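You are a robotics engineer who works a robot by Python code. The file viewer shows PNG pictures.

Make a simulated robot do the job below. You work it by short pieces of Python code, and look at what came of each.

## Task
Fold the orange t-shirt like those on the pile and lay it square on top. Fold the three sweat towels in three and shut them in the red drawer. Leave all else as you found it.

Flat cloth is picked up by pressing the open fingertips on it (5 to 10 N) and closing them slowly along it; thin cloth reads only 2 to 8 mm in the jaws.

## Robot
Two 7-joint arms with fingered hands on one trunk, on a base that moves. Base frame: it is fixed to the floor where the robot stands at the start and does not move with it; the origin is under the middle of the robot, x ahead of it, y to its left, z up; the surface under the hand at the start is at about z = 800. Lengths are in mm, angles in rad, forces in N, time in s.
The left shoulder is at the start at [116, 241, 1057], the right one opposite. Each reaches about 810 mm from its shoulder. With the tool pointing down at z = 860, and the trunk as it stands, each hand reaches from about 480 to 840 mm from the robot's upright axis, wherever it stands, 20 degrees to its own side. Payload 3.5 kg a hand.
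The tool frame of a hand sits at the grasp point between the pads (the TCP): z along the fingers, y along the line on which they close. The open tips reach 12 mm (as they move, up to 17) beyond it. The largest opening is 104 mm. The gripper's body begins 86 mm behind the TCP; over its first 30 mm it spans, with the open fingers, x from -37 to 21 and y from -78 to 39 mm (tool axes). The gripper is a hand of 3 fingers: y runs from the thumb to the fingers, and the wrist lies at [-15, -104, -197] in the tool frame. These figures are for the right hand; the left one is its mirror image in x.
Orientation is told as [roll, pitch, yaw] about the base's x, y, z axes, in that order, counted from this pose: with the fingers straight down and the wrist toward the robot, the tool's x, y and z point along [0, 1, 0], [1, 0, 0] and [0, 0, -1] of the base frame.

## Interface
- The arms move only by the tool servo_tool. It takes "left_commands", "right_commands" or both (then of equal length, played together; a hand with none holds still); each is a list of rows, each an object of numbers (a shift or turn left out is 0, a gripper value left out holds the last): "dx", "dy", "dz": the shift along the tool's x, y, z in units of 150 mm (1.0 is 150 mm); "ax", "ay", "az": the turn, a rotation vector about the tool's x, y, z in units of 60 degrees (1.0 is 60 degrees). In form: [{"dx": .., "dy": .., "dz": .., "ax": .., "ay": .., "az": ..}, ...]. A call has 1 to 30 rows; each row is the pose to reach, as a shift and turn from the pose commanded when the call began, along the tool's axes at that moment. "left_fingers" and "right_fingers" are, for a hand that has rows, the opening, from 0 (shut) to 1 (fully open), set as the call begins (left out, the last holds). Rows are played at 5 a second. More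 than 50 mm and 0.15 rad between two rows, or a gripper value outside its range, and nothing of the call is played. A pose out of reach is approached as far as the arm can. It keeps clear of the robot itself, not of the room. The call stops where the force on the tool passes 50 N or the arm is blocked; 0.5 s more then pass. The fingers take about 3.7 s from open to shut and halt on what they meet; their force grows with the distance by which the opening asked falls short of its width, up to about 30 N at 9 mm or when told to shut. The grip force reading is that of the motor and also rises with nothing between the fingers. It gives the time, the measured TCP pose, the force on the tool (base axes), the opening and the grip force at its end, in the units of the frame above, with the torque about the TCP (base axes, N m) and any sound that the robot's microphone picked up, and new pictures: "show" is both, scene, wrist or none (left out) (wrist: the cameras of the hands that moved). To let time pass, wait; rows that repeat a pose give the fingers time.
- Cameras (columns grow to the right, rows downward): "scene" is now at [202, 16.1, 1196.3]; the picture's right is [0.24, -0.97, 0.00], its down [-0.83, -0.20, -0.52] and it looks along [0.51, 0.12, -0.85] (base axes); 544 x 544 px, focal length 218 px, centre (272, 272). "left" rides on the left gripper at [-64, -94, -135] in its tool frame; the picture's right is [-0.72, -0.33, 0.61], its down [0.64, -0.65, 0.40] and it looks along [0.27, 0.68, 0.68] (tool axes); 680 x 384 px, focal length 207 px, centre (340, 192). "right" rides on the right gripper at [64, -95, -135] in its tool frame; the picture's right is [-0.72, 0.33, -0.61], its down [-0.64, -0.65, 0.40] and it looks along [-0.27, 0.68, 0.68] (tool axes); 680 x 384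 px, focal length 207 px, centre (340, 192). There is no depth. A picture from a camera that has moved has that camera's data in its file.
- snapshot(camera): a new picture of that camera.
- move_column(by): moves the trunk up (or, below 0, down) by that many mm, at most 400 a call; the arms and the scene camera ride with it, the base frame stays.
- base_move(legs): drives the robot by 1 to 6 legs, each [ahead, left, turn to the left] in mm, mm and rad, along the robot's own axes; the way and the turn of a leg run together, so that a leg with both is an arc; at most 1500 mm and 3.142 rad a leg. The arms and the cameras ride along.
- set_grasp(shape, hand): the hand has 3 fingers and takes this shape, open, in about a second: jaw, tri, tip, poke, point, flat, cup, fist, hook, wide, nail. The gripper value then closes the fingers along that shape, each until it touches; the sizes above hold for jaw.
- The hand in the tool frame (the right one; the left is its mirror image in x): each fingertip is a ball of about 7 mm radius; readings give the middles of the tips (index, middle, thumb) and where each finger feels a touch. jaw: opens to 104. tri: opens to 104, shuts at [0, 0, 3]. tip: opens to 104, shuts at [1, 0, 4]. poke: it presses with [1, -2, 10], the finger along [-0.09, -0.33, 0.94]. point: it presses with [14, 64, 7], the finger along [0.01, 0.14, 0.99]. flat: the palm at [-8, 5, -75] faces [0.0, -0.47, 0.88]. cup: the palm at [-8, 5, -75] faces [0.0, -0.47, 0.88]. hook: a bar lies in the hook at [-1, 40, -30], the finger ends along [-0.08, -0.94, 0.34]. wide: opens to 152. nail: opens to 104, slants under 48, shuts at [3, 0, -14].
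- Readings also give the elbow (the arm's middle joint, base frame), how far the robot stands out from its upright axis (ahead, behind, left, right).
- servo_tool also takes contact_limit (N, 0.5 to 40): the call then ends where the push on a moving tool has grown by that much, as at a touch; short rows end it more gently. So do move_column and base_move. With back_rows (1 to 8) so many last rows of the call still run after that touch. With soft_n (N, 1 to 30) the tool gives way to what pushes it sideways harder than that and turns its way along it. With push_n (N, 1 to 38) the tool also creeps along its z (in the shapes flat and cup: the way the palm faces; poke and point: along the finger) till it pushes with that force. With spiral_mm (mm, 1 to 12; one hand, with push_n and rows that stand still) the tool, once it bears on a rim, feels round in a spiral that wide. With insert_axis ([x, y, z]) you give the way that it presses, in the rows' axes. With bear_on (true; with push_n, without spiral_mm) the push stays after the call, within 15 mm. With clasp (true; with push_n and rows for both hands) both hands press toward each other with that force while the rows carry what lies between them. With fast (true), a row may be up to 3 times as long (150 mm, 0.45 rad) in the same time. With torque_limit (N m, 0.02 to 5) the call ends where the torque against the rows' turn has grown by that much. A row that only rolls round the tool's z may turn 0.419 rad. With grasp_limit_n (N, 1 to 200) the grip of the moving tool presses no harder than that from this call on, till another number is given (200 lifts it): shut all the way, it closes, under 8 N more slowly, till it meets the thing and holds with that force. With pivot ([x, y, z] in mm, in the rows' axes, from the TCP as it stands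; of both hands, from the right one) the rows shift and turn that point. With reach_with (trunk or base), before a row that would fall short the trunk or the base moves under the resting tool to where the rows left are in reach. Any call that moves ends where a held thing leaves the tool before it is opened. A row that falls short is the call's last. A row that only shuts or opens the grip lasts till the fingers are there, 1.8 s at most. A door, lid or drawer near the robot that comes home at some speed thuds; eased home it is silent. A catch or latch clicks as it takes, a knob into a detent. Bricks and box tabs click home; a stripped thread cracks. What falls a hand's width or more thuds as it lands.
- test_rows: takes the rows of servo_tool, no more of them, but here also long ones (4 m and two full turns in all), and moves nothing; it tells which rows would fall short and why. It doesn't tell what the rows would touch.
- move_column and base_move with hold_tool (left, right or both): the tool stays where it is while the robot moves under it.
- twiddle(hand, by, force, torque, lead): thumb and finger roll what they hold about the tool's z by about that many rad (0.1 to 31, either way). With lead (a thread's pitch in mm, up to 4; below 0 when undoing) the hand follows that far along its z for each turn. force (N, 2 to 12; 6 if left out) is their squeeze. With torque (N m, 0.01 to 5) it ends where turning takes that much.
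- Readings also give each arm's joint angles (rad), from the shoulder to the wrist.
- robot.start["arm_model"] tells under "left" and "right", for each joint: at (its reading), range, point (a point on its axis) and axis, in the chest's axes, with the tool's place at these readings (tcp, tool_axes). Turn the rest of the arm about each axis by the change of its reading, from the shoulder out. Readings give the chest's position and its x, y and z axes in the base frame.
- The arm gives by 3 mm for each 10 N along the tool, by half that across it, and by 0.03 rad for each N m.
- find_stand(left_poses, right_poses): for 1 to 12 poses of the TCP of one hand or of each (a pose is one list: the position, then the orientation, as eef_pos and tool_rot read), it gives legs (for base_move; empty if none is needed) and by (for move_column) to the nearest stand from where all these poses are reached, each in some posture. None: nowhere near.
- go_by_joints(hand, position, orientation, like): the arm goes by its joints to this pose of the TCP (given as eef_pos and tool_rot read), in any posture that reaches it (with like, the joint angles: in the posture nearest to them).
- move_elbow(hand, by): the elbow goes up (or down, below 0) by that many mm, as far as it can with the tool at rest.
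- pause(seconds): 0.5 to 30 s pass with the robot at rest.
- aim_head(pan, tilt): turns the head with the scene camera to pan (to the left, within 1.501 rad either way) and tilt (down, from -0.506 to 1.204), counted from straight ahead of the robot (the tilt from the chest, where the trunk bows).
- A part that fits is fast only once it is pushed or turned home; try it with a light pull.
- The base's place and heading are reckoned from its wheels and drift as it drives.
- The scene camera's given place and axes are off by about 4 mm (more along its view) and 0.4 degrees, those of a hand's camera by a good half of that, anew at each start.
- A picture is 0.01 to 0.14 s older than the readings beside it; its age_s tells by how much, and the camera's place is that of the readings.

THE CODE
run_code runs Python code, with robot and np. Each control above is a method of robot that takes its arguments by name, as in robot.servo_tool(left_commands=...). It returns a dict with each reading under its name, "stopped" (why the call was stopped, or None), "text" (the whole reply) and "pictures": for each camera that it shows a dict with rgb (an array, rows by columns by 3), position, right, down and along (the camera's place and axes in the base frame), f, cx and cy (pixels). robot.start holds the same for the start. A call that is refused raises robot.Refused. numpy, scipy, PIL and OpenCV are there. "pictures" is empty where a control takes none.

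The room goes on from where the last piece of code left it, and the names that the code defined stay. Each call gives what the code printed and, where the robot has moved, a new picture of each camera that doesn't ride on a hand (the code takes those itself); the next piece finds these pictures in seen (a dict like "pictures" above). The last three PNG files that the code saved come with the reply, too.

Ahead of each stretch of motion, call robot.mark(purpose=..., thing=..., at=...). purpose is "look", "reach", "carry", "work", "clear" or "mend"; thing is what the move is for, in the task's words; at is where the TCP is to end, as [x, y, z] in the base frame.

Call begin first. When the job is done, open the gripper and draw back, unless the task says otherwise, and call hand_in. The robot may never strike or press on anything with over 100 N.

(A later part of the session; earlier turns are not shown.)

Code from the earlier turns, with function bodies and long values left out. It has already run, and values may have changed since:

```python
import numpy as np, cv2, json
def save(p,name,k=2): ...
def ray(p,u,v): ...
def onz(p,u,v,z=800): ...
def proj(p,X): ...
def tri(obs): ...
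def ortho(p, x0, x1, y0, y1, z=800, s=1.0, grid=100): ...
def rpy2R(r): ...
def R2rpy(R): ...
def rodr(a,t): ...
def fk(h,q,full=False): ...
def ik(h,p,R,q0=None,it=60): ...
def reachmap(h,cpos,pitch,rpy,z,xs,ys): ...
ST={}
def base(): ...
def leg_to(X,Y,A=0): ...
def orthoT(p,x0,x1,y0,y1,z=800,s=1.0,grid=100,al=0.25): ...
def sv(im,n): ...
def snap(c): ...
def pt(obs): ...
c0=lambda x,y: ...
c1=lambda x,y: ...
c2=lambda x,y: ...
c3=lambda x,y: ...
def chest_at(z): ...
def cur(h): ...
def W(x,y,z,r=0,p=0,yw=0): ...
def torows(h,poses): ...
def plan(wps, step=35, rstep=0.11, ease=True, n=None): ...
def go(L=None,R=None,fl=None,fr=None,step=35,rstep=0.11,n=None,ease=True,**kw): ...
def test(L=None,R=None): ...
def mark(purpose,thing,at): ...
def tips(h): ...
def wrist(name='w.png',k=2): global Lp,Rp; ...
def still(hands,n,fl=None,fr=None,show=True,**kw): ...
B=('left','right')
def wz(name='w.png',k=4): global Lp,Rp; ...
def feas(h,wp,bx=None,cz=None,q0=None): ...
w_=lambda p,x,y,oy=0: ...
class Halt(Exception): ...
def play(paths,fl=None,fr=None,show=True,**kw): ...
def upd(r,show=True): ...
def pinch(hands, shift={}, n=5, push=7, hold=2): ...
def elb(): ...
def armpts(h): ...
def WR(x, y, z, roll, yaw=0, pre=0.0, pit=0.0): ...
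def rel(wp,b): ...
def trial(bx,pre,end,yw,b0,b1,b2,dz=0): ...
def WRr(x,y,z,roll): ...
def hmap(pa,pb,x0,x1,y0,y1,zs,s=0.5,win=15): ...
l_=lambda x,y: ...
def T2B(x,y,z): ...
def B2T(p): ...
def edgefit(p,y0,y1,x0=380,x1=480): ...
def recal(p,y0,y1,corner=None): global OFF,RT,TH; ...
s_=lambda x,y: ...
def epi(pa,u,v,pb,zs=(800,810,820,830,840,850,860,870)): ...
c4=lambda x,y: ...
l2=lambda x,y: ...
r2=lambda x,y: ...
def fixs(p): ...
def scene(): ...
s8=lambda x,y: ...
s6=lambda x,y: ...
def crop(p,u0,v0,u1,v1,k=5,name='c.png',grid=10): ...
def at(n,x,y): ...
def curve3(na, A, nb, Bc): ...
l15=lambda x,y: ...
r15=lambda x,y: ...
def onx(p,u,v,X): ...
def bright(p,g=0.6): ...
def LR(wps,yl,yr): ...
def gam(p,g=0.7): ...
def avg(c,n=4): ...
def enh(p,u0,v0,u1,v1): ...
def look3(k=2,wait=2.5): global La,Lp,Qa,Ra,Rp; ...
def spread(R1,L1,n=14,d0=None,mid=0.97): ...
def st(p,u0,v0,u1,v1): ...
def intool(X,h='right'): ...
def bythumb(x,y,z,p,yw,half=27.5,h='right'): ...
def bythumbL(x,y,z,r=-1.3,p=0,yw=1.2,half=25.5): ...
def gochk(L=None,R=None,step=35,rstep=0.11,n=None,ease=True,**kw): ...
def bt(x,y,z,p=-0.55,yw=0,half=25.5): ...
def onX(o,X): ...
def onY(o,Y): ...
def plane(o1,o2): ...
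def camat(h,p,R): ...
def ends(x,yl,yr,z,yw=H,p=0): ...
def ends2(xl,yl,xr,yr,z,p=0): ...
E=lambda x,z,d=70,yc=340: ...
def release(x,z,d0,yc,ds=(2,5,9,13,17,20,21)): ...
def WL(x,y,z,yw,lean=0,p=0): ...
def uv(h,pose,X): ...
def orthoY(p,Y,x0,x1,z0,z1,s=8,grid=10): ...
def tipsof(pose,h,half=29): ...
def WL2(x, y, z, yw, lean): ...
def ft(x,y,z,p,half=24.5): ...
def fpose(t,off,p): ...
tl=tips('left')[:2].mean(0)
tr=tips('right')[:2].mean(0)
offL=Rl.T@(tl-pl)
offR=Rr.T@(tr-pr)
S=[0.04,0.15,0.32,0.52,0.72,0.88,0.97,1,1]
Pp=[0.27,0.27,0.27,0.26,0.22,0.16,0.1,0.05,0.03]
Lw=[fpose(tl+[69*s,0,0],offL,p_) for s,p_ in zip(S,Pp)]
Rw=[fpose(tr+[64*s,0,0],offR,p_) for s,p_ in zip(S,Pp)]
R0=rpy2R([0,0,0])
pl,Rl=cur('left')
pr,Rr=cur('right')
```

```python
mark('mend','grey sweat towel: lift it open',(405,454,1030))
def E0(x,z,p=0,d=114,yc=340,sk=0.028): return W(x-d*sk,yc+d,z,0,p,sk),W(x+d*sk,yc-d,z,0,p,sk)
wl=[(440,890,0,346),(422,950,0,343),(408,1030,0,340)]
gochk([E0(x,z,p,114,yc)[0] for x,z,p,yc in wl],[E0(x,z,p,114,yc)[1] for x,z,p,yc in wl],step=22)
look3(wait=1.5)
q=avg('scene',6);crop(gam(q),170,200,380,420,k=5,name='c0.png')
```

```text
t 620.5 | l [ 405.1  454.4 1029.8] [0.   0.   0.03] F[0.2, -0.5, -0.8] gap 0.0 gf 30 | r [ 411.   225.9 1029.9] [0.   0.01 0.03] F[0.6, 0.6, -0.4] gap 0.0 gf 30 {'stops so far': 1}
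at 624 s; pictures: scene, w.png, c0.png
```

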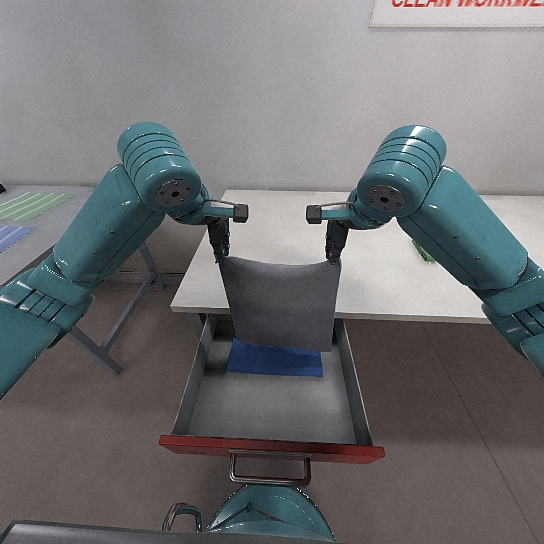

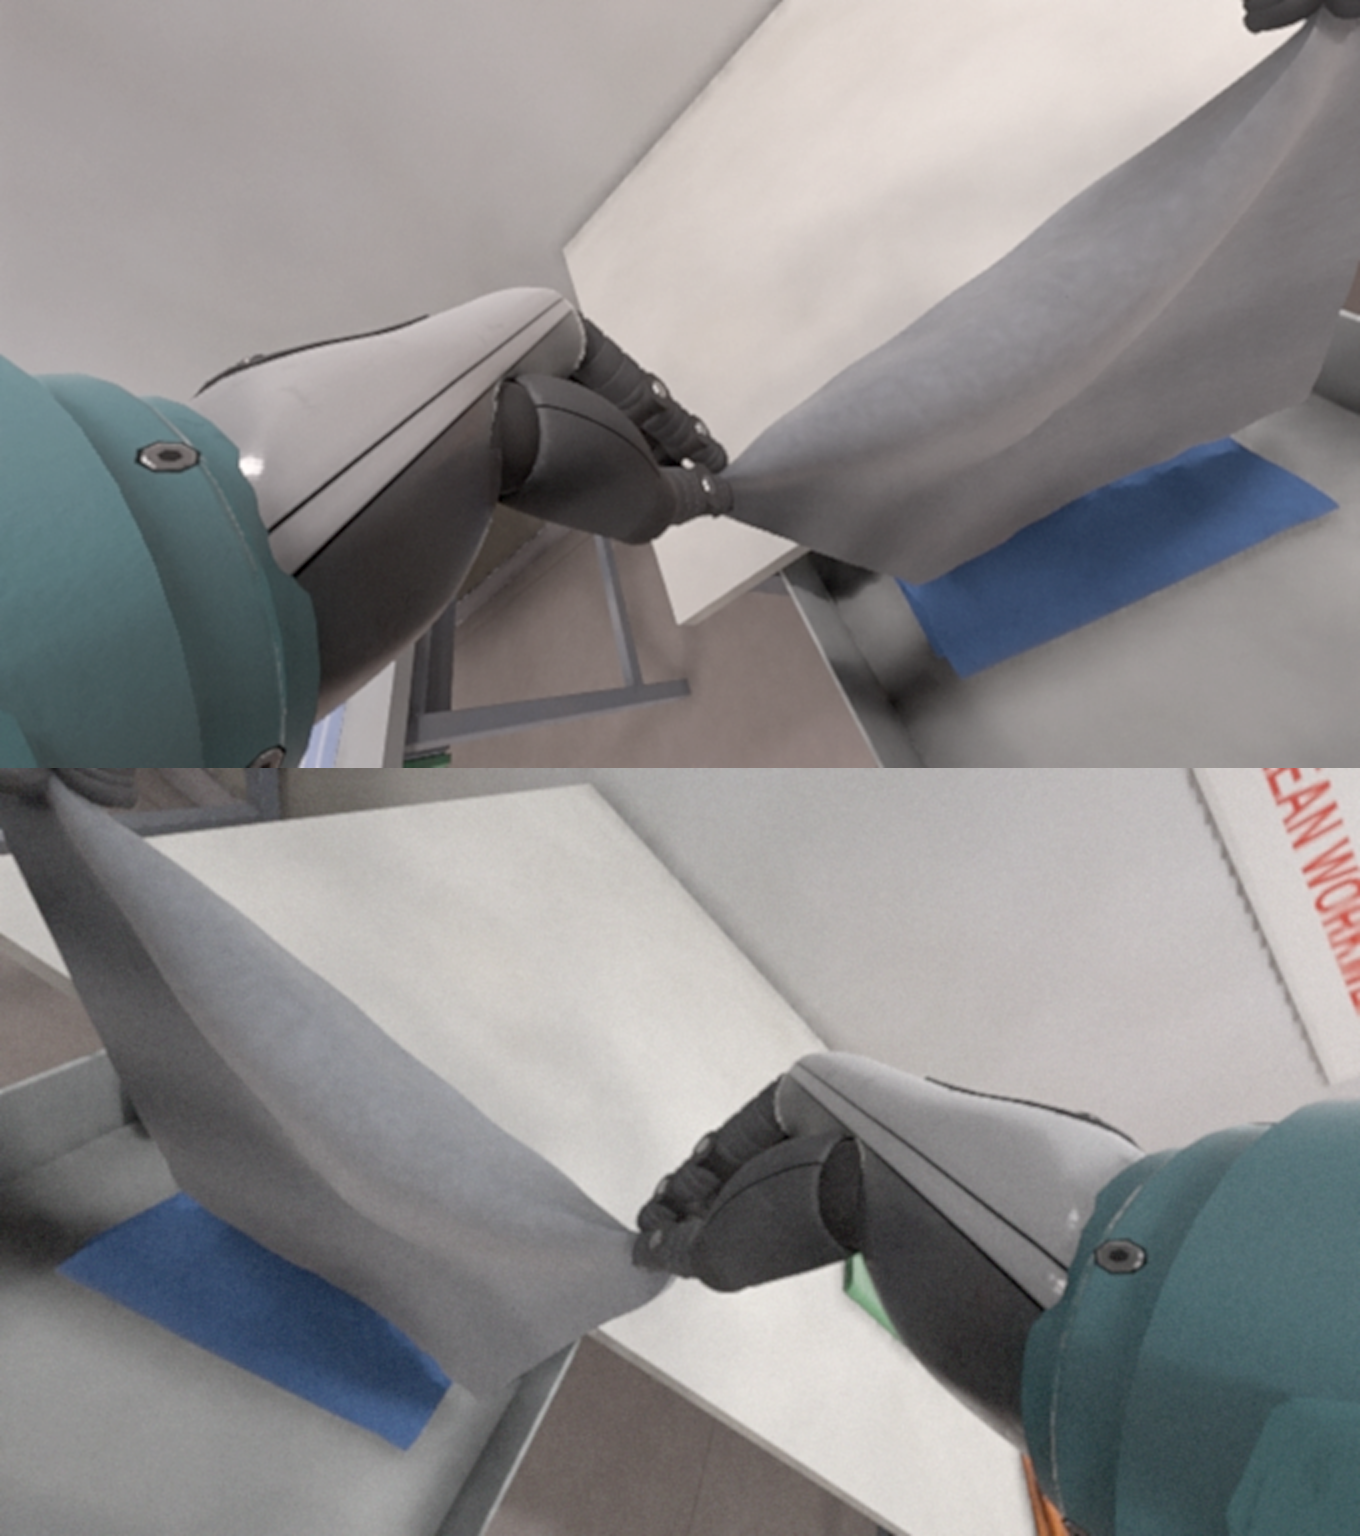

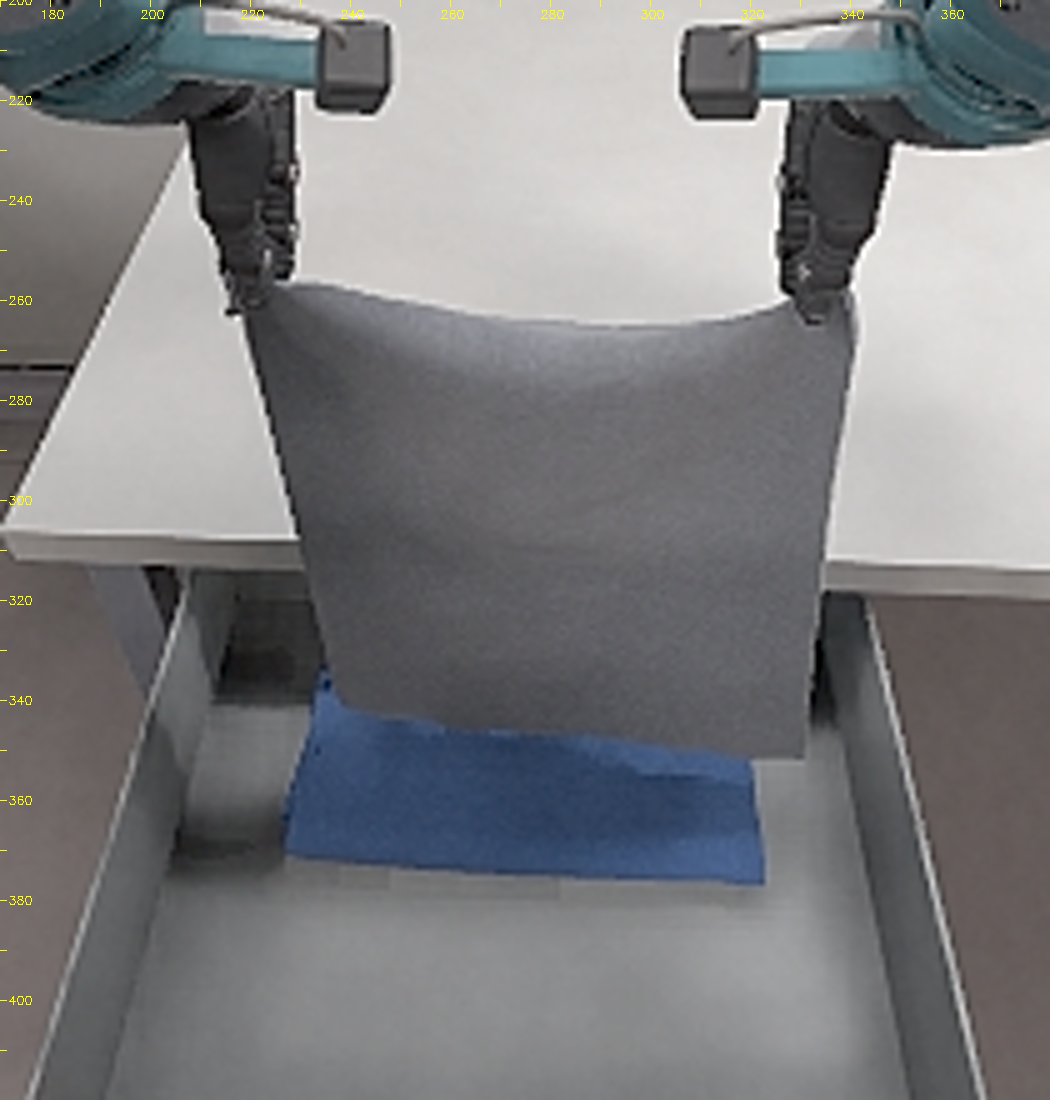

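```python
print('BL',pt([at('c0',340,708),l2(918,585),r2(186,1190)]))
print('BR',pt([at('c0',805,757),l2(1313,393),r2(478,1400)]))
print(tips('left').round(1),tips('right').round(1))
print([onX(at('c0',*o),405).tolist() for o in [(245,320),(290,500),(855,320),(835,500),(560,322),(560,737)]])
a=avg('left',8);b=avg('right',8)
crop(st(a,320,200,440,300),320,200,440,300,k=7,name='c1.png')
crop(st(b,260,200,380,300),260,200,380,300,k=7,name='c2.png')
```

```text
BL (array([377.2, 450.2, 720. ]), [array([-0.7, -0.6]), array([-1.2, -1.2]), array([-0.8,  3.1])])
BR (array([361.7, 178.8, 733.9]), [array([ 0.5, -1.5]), array([-4.2,  4.3]), array([1.4, 2.2])])
[[ 409.1  448.5 1025.6]
 [ 405.8  465.7 1026. ]
 [ 394.1  454.2 1025.7]] [[ 413.8  232.1 1025.6]
 [ 415.2  216.3 1024.8]
 [ 402.8  226.3 1026. ]]
[[405.0, 465.8, 996.8], [405.0, 462.9, 874.3], [405.0, 205.4, 1013.2], [405.0, 190.5, 898.2], [405.0, 327.8, 1004.3], [405.0, 316.6, 647.7]]
at 624 s; pictures: c1.png, c2.png
```

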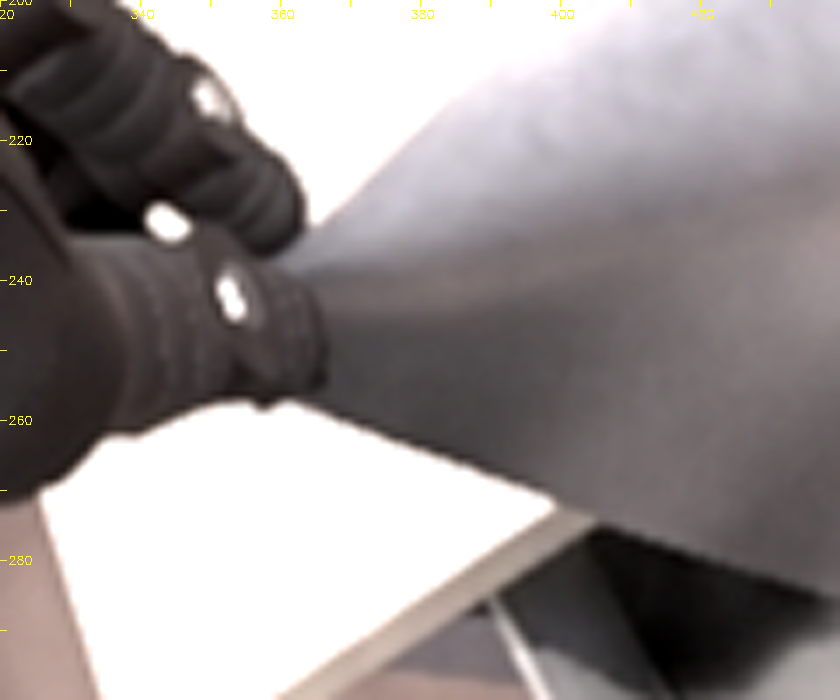

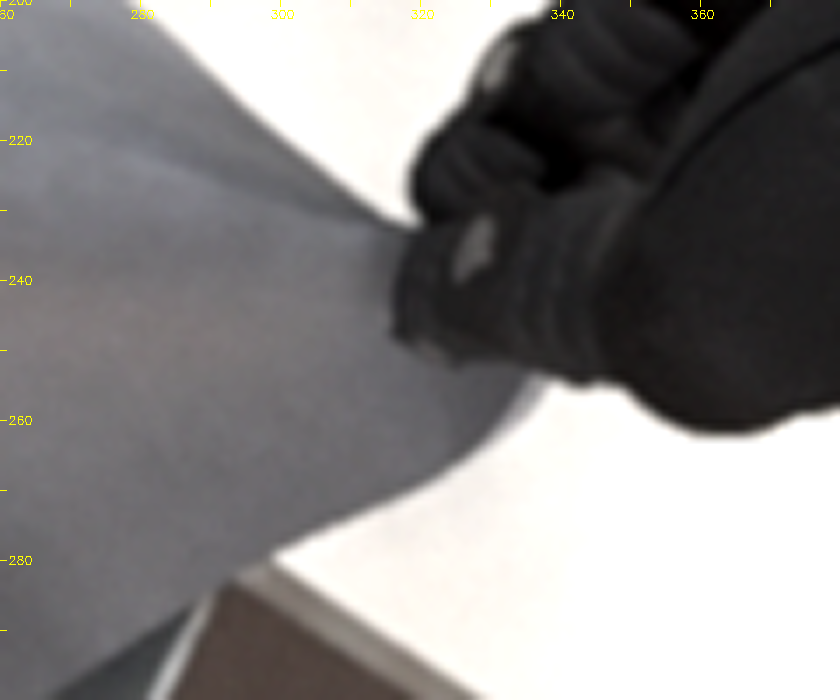

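```python
q=avg('scene',8);a=avg('left',8);b=avg('right',8)
crop(st(q,220,320,345,385),220,320,345,385,k=10,name='c0.png')
crop(st(a,420,170,680,345),420,170,680,345,k=5,name='c1.png')
crop(st(b,20,180,280,350),20,180,280,350,k=5,name='c2.png')
print(B2T(q['position']),B2T(a['position']),B2T(b['position']))
```

```text
[  53.01332157  323.55956037 1309.7       ] [ 312.50042849  387.17732572 1165.4       ] [ 315.84251025  286.17796686 1165.2       ]
at 624 s; pictures: c0.png, c1.png, c2.png
```

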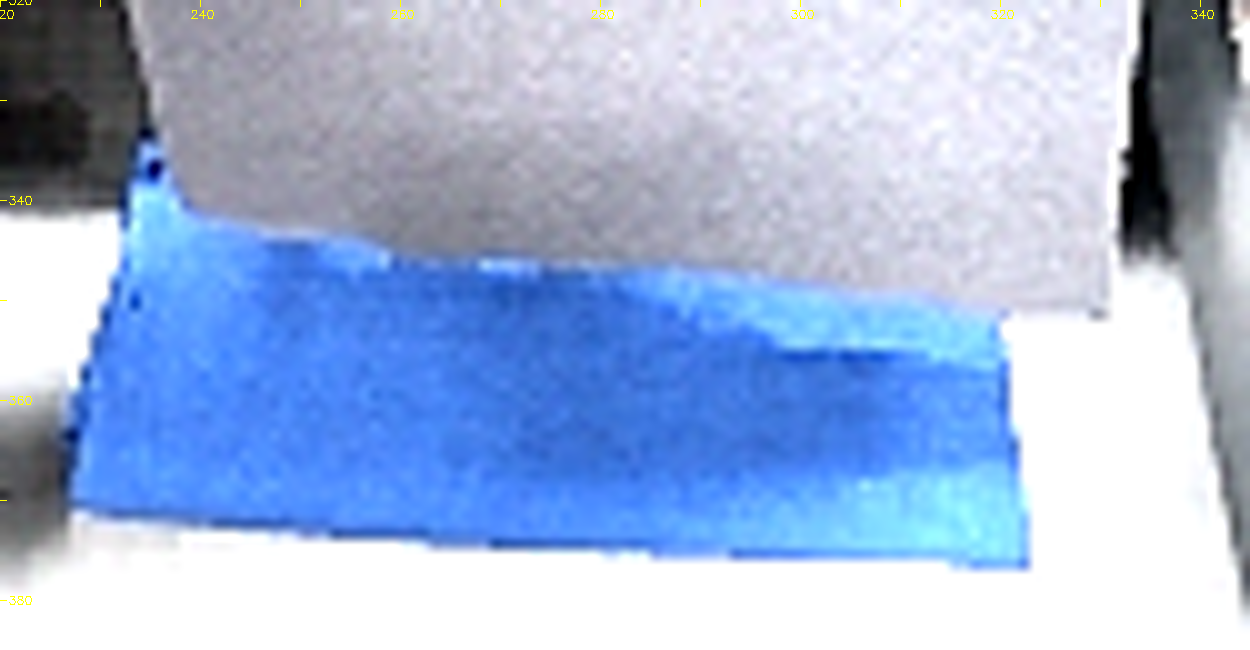

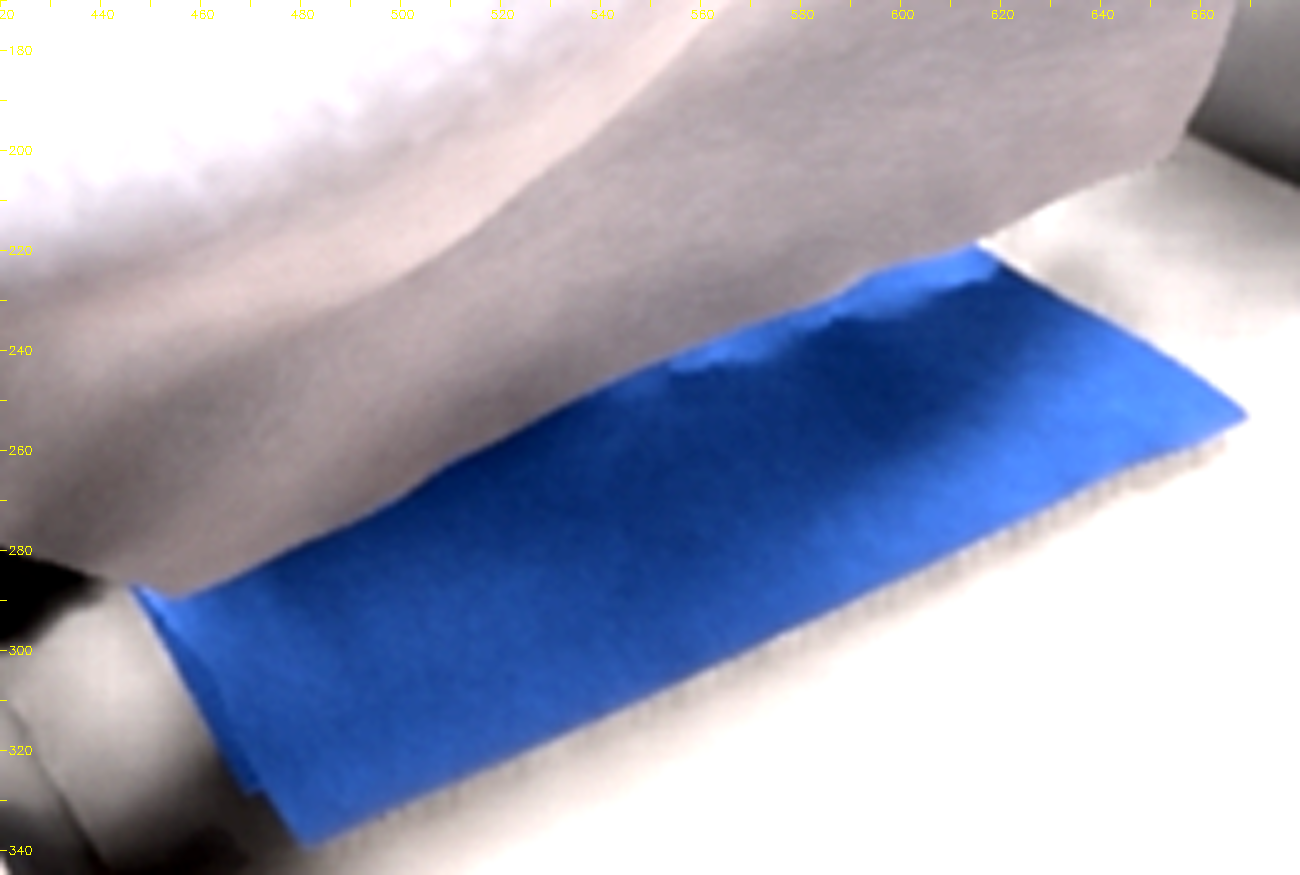

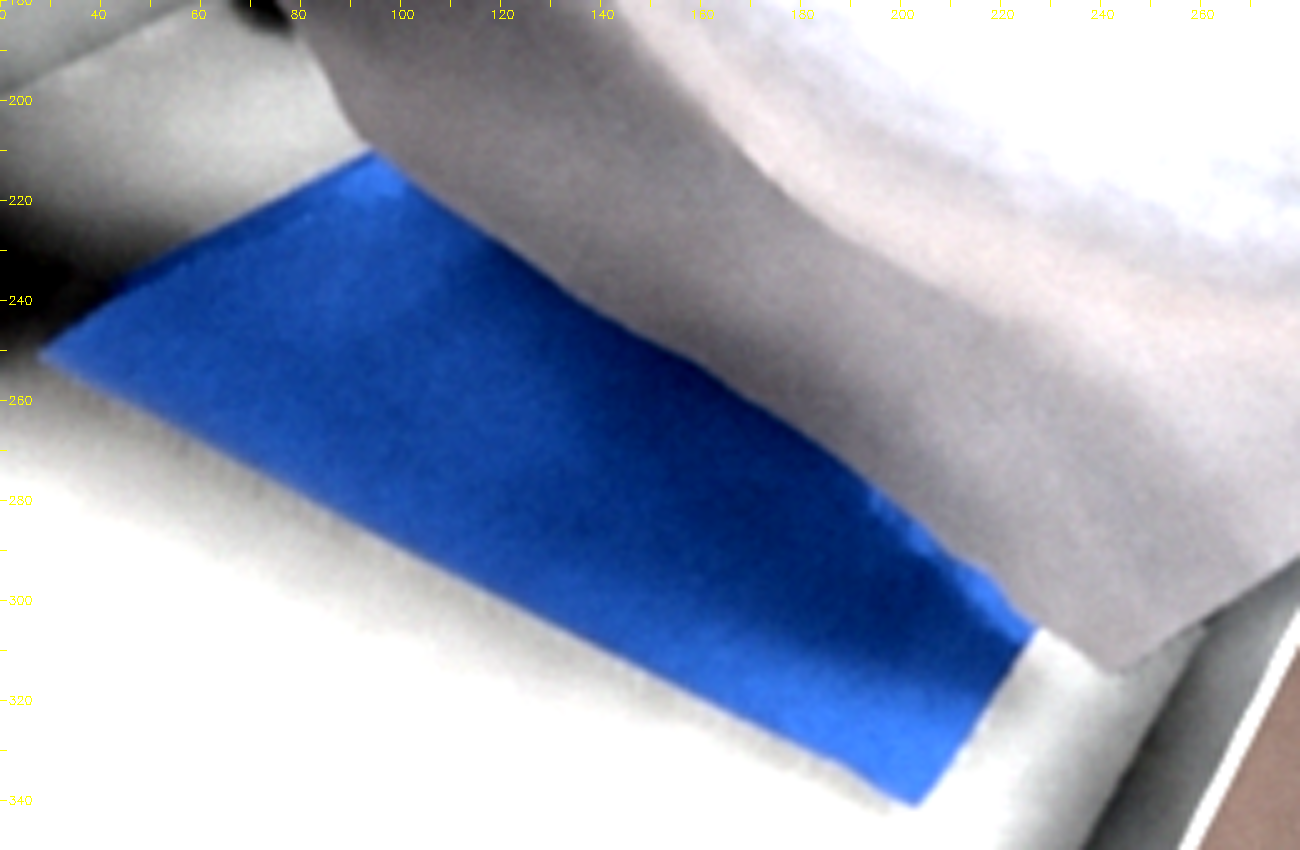

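```python
print('BL',pt([at('c0',188,212),at('c1',178,600),at('c2',358,138)]))
print('BR',pt([at('c0',1108,316),at('c1',1172,160),at('c2',1118,676)]),pt([at('c0',1108,316),at('c2',1118,676)]))
print('blue near L',pt([at('c0',70,512),at('c1',308,848),at('c2',38,355)]),'near R',pt([at('c0',1030,568),at('c1',1250,417),at('c2',917,807)]))
Lp=a;Rp=b
print('left side',curve3('c0',[(135,20),(160,150)],'c2',[(295,20),(330,90),(358,138)]))
```

```text
BL (array([380.5, 451.9, 720.5]), [array([-1.8, -1.3]), array([ 0. , -0.1]), array([2. , 4.2])])
BR (array([364.2, 175.4, 722.8]), [array([ 1.1, -0.5]), array([-5.1, -0.9]), array([-2.4,  2.4])]) (array([370.5, 172.7, 708. ]), [array([ 0.8, -0. ]), array([-1.1, -0.6])])
blue near L (array([308.3, 471.9, 669. ]), [array([0.4, 0. ]), array([-0.9, -0.5]), array([-1.3,  0.6])]) near R (array([311.7, 196.8, 672.3]), [array([ 0.3, -0.1]), array([-3. , -1.5]), array([-1.5,  1.7])])
left side [([382.0, 452.0, 811.0], 0.1), ([381.0, 452.0, 747.0], 0.0)]
at 624 s; pictures: none, as the robot has not moved
```

```python
def hem(p,u=280):
    im=p['rgb'].astype(int);col=im[300:420,u-3:u+4].mean(1);bl=col[:,2]-col[:,0]
    i=np.argmax(bl>35);return 300+i
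for i in range(6):
    r=robot.pause(seconds=0.5);s=scene();print(r['time_s'],hem(s,250),hem(s,280),hem(s,310))
upd(r)
```

```text
624.0 345 348 350
624.6 345 348 350
625.1 345 348 350
625.6 345 348 350
626.1 345 348 350
626.6 345 348 350
t 626.6 | l [ 405.3  454.2 1029.7] [0.   0.   0.03] F[-0.1, -0.7, -0.4] gap 0.0 gf 30 | r [ 411.   225.8 1029.7] [0.   0.01 0.03] F[0.5, 0.6, -0.5] gap 0.0 gf 30 {'stops so far': 1}
at 627 s; pictures: scene
```

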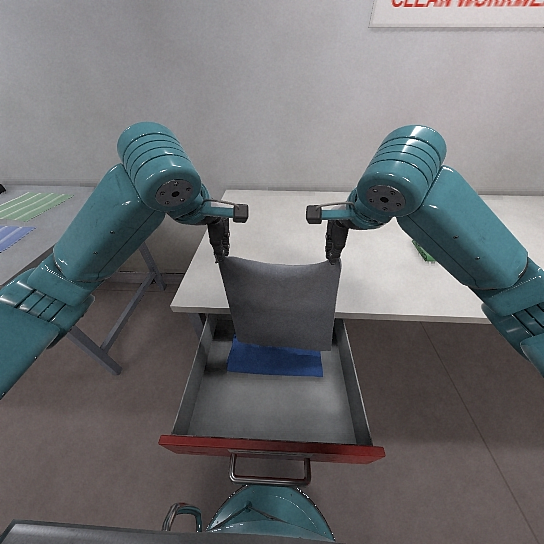

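```python
import time
look3()
```

```text
at 627 s; pictures: w.png
```

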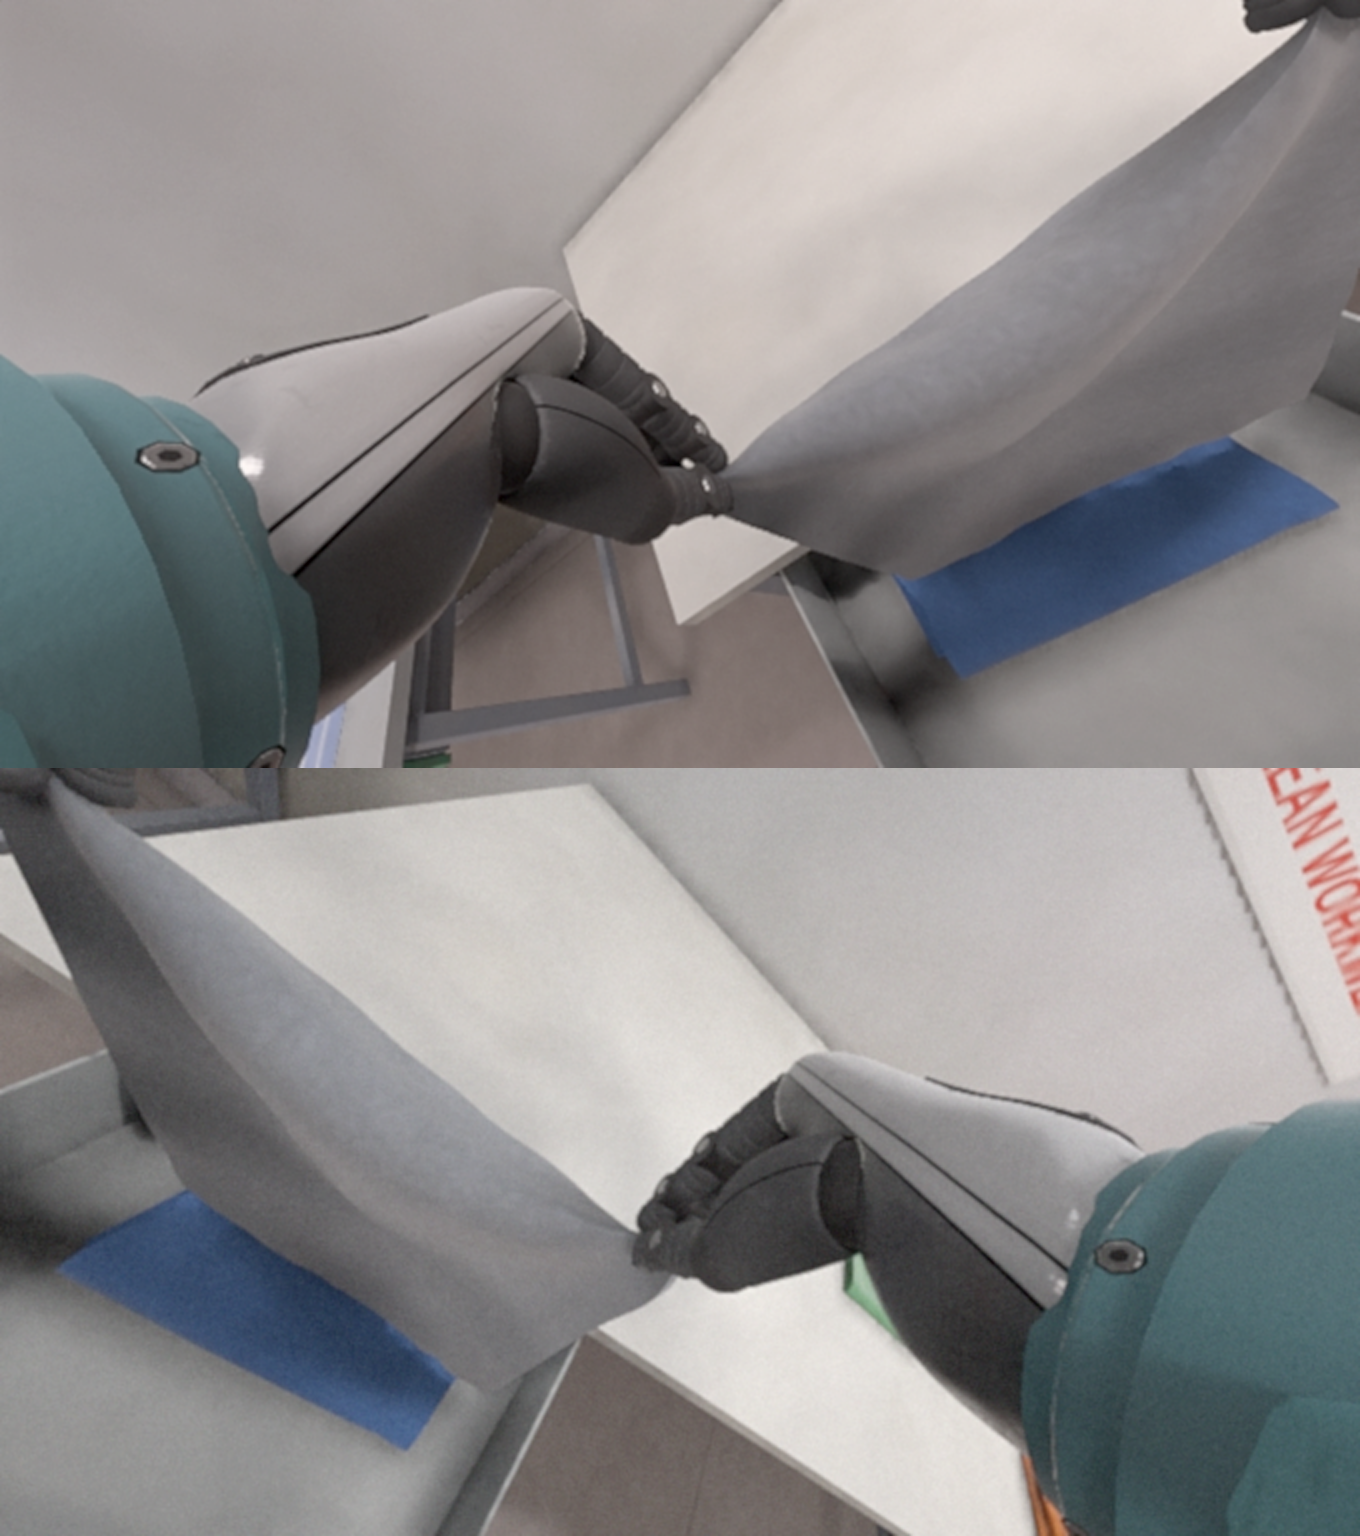

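```python
Qa=avg('scene',4)
sv(cv2.resize(gam(Qa)['rgb'],None,fx=2,fy=2,interpolation=cv2.INTER_CUBIC),'s.png')
print(base(),ST['chest position'])
for bx in (-120,-170,-220,-260):
  for cz in (1152,1060,1000):
    wp=[(200,1000),(200,965),(260,880),(290,820),(230,780),(175,730),(200,700),(260,690)]
    print(bx,cz,'L',feas('left',[E0(x,z)[0] for x,z in wp],bx=(bx,330),cz=cz))
    print(bx,cz,'R',feas('right',[E0(x,z)[1] for x,z in wp],bx=(bx,330),cz=cz))
```

```text
[-119.55058102  319.40966981    0.02275264] [58.8, 316.3, 1152.0]
-120 1152 L NO(57) NO(62) NO(14) ok(2.36) ok(2.44) ok(2.40) ok(2.26) ok(2.10)
-120 1152 R NO(45) NO(51) NO(3) ok(2.32) ok(2.40) ok(2.36) ok(2.23) ok(2.07)
-120 1060 L NO(34) NO(52) NO(42) NO(21) NO(53) NO(57) NO(28) ok(2.45)
-120 1060 R NO(24) NO(41) NO(31) NO(10) NO(41) NO(47) NO(18) ok(2.41)
-120 1000 L ok(2.48) NO(25) NO(40) NO(35) NO(75) NO(92) NO(71) NO(36)
-120 1000 R ok(2.45) NO(16) NO(30) NO(24) NO(63) NO(80) NO(60) NO(24)
-170 1152 L NO(25) NO(29) ok(2.38) ok(2.20) ok(2.31) ok(2.31) ok(2.16) ok(1.97)
-170 1152 R NO(14) NO(18) ok(2.33) ok(2.15) ok(2.26) ok(2.27) ok(2.12) ok(1.93)
-170 1060 L NO(10) NO(26) NO(7) ok(2.41) NO(20) NO(35) NO(3) ok(2.31)
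-170 1060 R ok(2.48) NO(16) ok(2.47) ok(2.36) NO(9) NO(24) ok(2.45) ok(2.27)
-170 1000 L ok(2.41) NO(5) NO(9) ok(2.48) NO(43) NO(70) NO(46) NO(2)
-170 1000 R ok(2.37) ok(2.47) ok(2.48) ok(2.43) NO(32) NO(58) NO(34) ok(2.45)
-220 1152 L ok(2.44) ok(2.45) ok(2.20) ok(2.01) ok(2.15) ok(2.19) ok(2.03) ok(1.82)
-220 1152 R ok(2.39) ok(2.40) ok(2.15) ok(1.97) ok(2.11) ok(2.15) ok(1.99) ok(1.77)
-220 1060 L ok(2.40) ok(2.46) ok(2.34) ok(2.23) ok(2.41) NO(4) ok(2.37) ok(2.16)
-220 1060 R ok(2.35) ok(2.42) ok(2.29) ok(2.18) ok(2.36) ok(2.45) ok(2.32) ok(2.12)
-220 1000 L ok(2.30) ok(2.39) ok(2.37) ok(2.30) NO(8) NO(40) NO(13) ok(2.34)
-220 1000 R ok(2.26) ok(2.35) ok(2.32) ok(2.26) ok(2.47) NO(28) NO(2) ok(2.29)
-260 1152 L ok(2.29) ok(2.31) ok(2.05) ok(1.85) ok(2.01) ok(2.08) ok(1.91) ok(1.67)
-260 1152 R ok(2.25) ok(2.26) ok(2.00) ok(1.80) ok(1.97) ok(2.04) ok(1.87) ok(1.62)
-260 1060 L ok(2.27) ok(2.33) ok(2.19) ok(2.07) ok(2.27) ok(2.38) ok(2.25) ok(2.02)
-260 1060 R ok(2.23) ok(2.29) ok(2.15) ok(2.02) ok(2.22) ok(2.34) ok(2.20) ok(1.98)
-260 1000 L ok(2.19) ok(2.28) ok(2.22) ok(2.15) ok(2.38) NO(11) ok(2.42) ok(2.20)
-260 1000 R ok(2.15) ok(2.24) ok(2.18) ok(2.10) ok(2.33) ok(2.48) ok(2.37) ok(2.15)
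at 627 s; pictures: s.png
```

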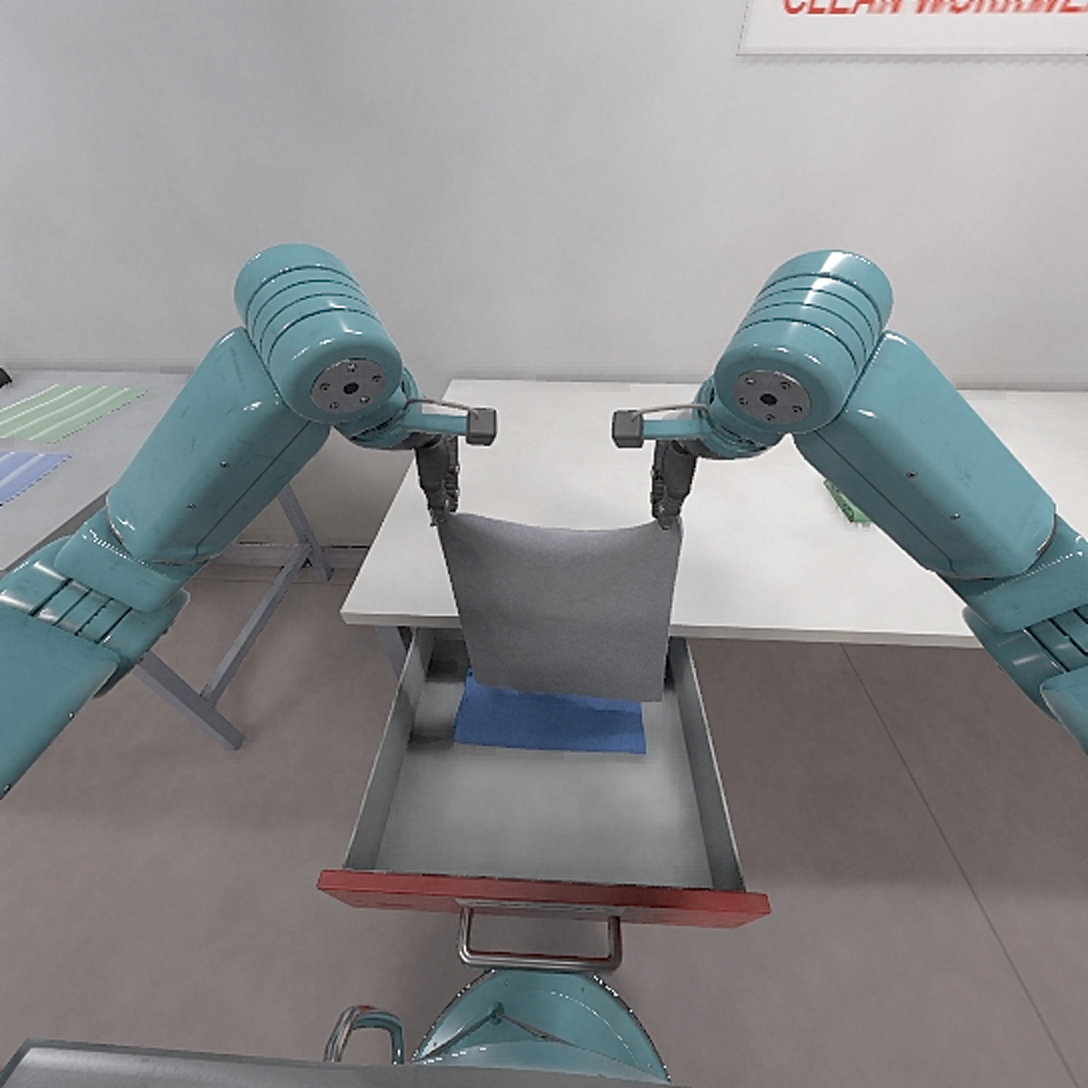

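```python
La=avg('left',4);Ra=avg('right',4)
import inspect
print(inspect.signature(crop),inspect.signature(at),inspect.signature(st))
crop(gam(La),420,150,680,320,k=5,name='c0.png')
crop(gam(Ra),40,150,320,330,k=5,name='c1.png')
crop(gam(Qa),200,240,360,390,k=7,name='c2.png')
```

```text
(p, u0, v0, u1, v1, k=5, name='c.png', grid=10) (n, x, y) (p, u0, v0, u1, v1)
at 627 s; pictures: c0.png, c1.png, c2.png
```

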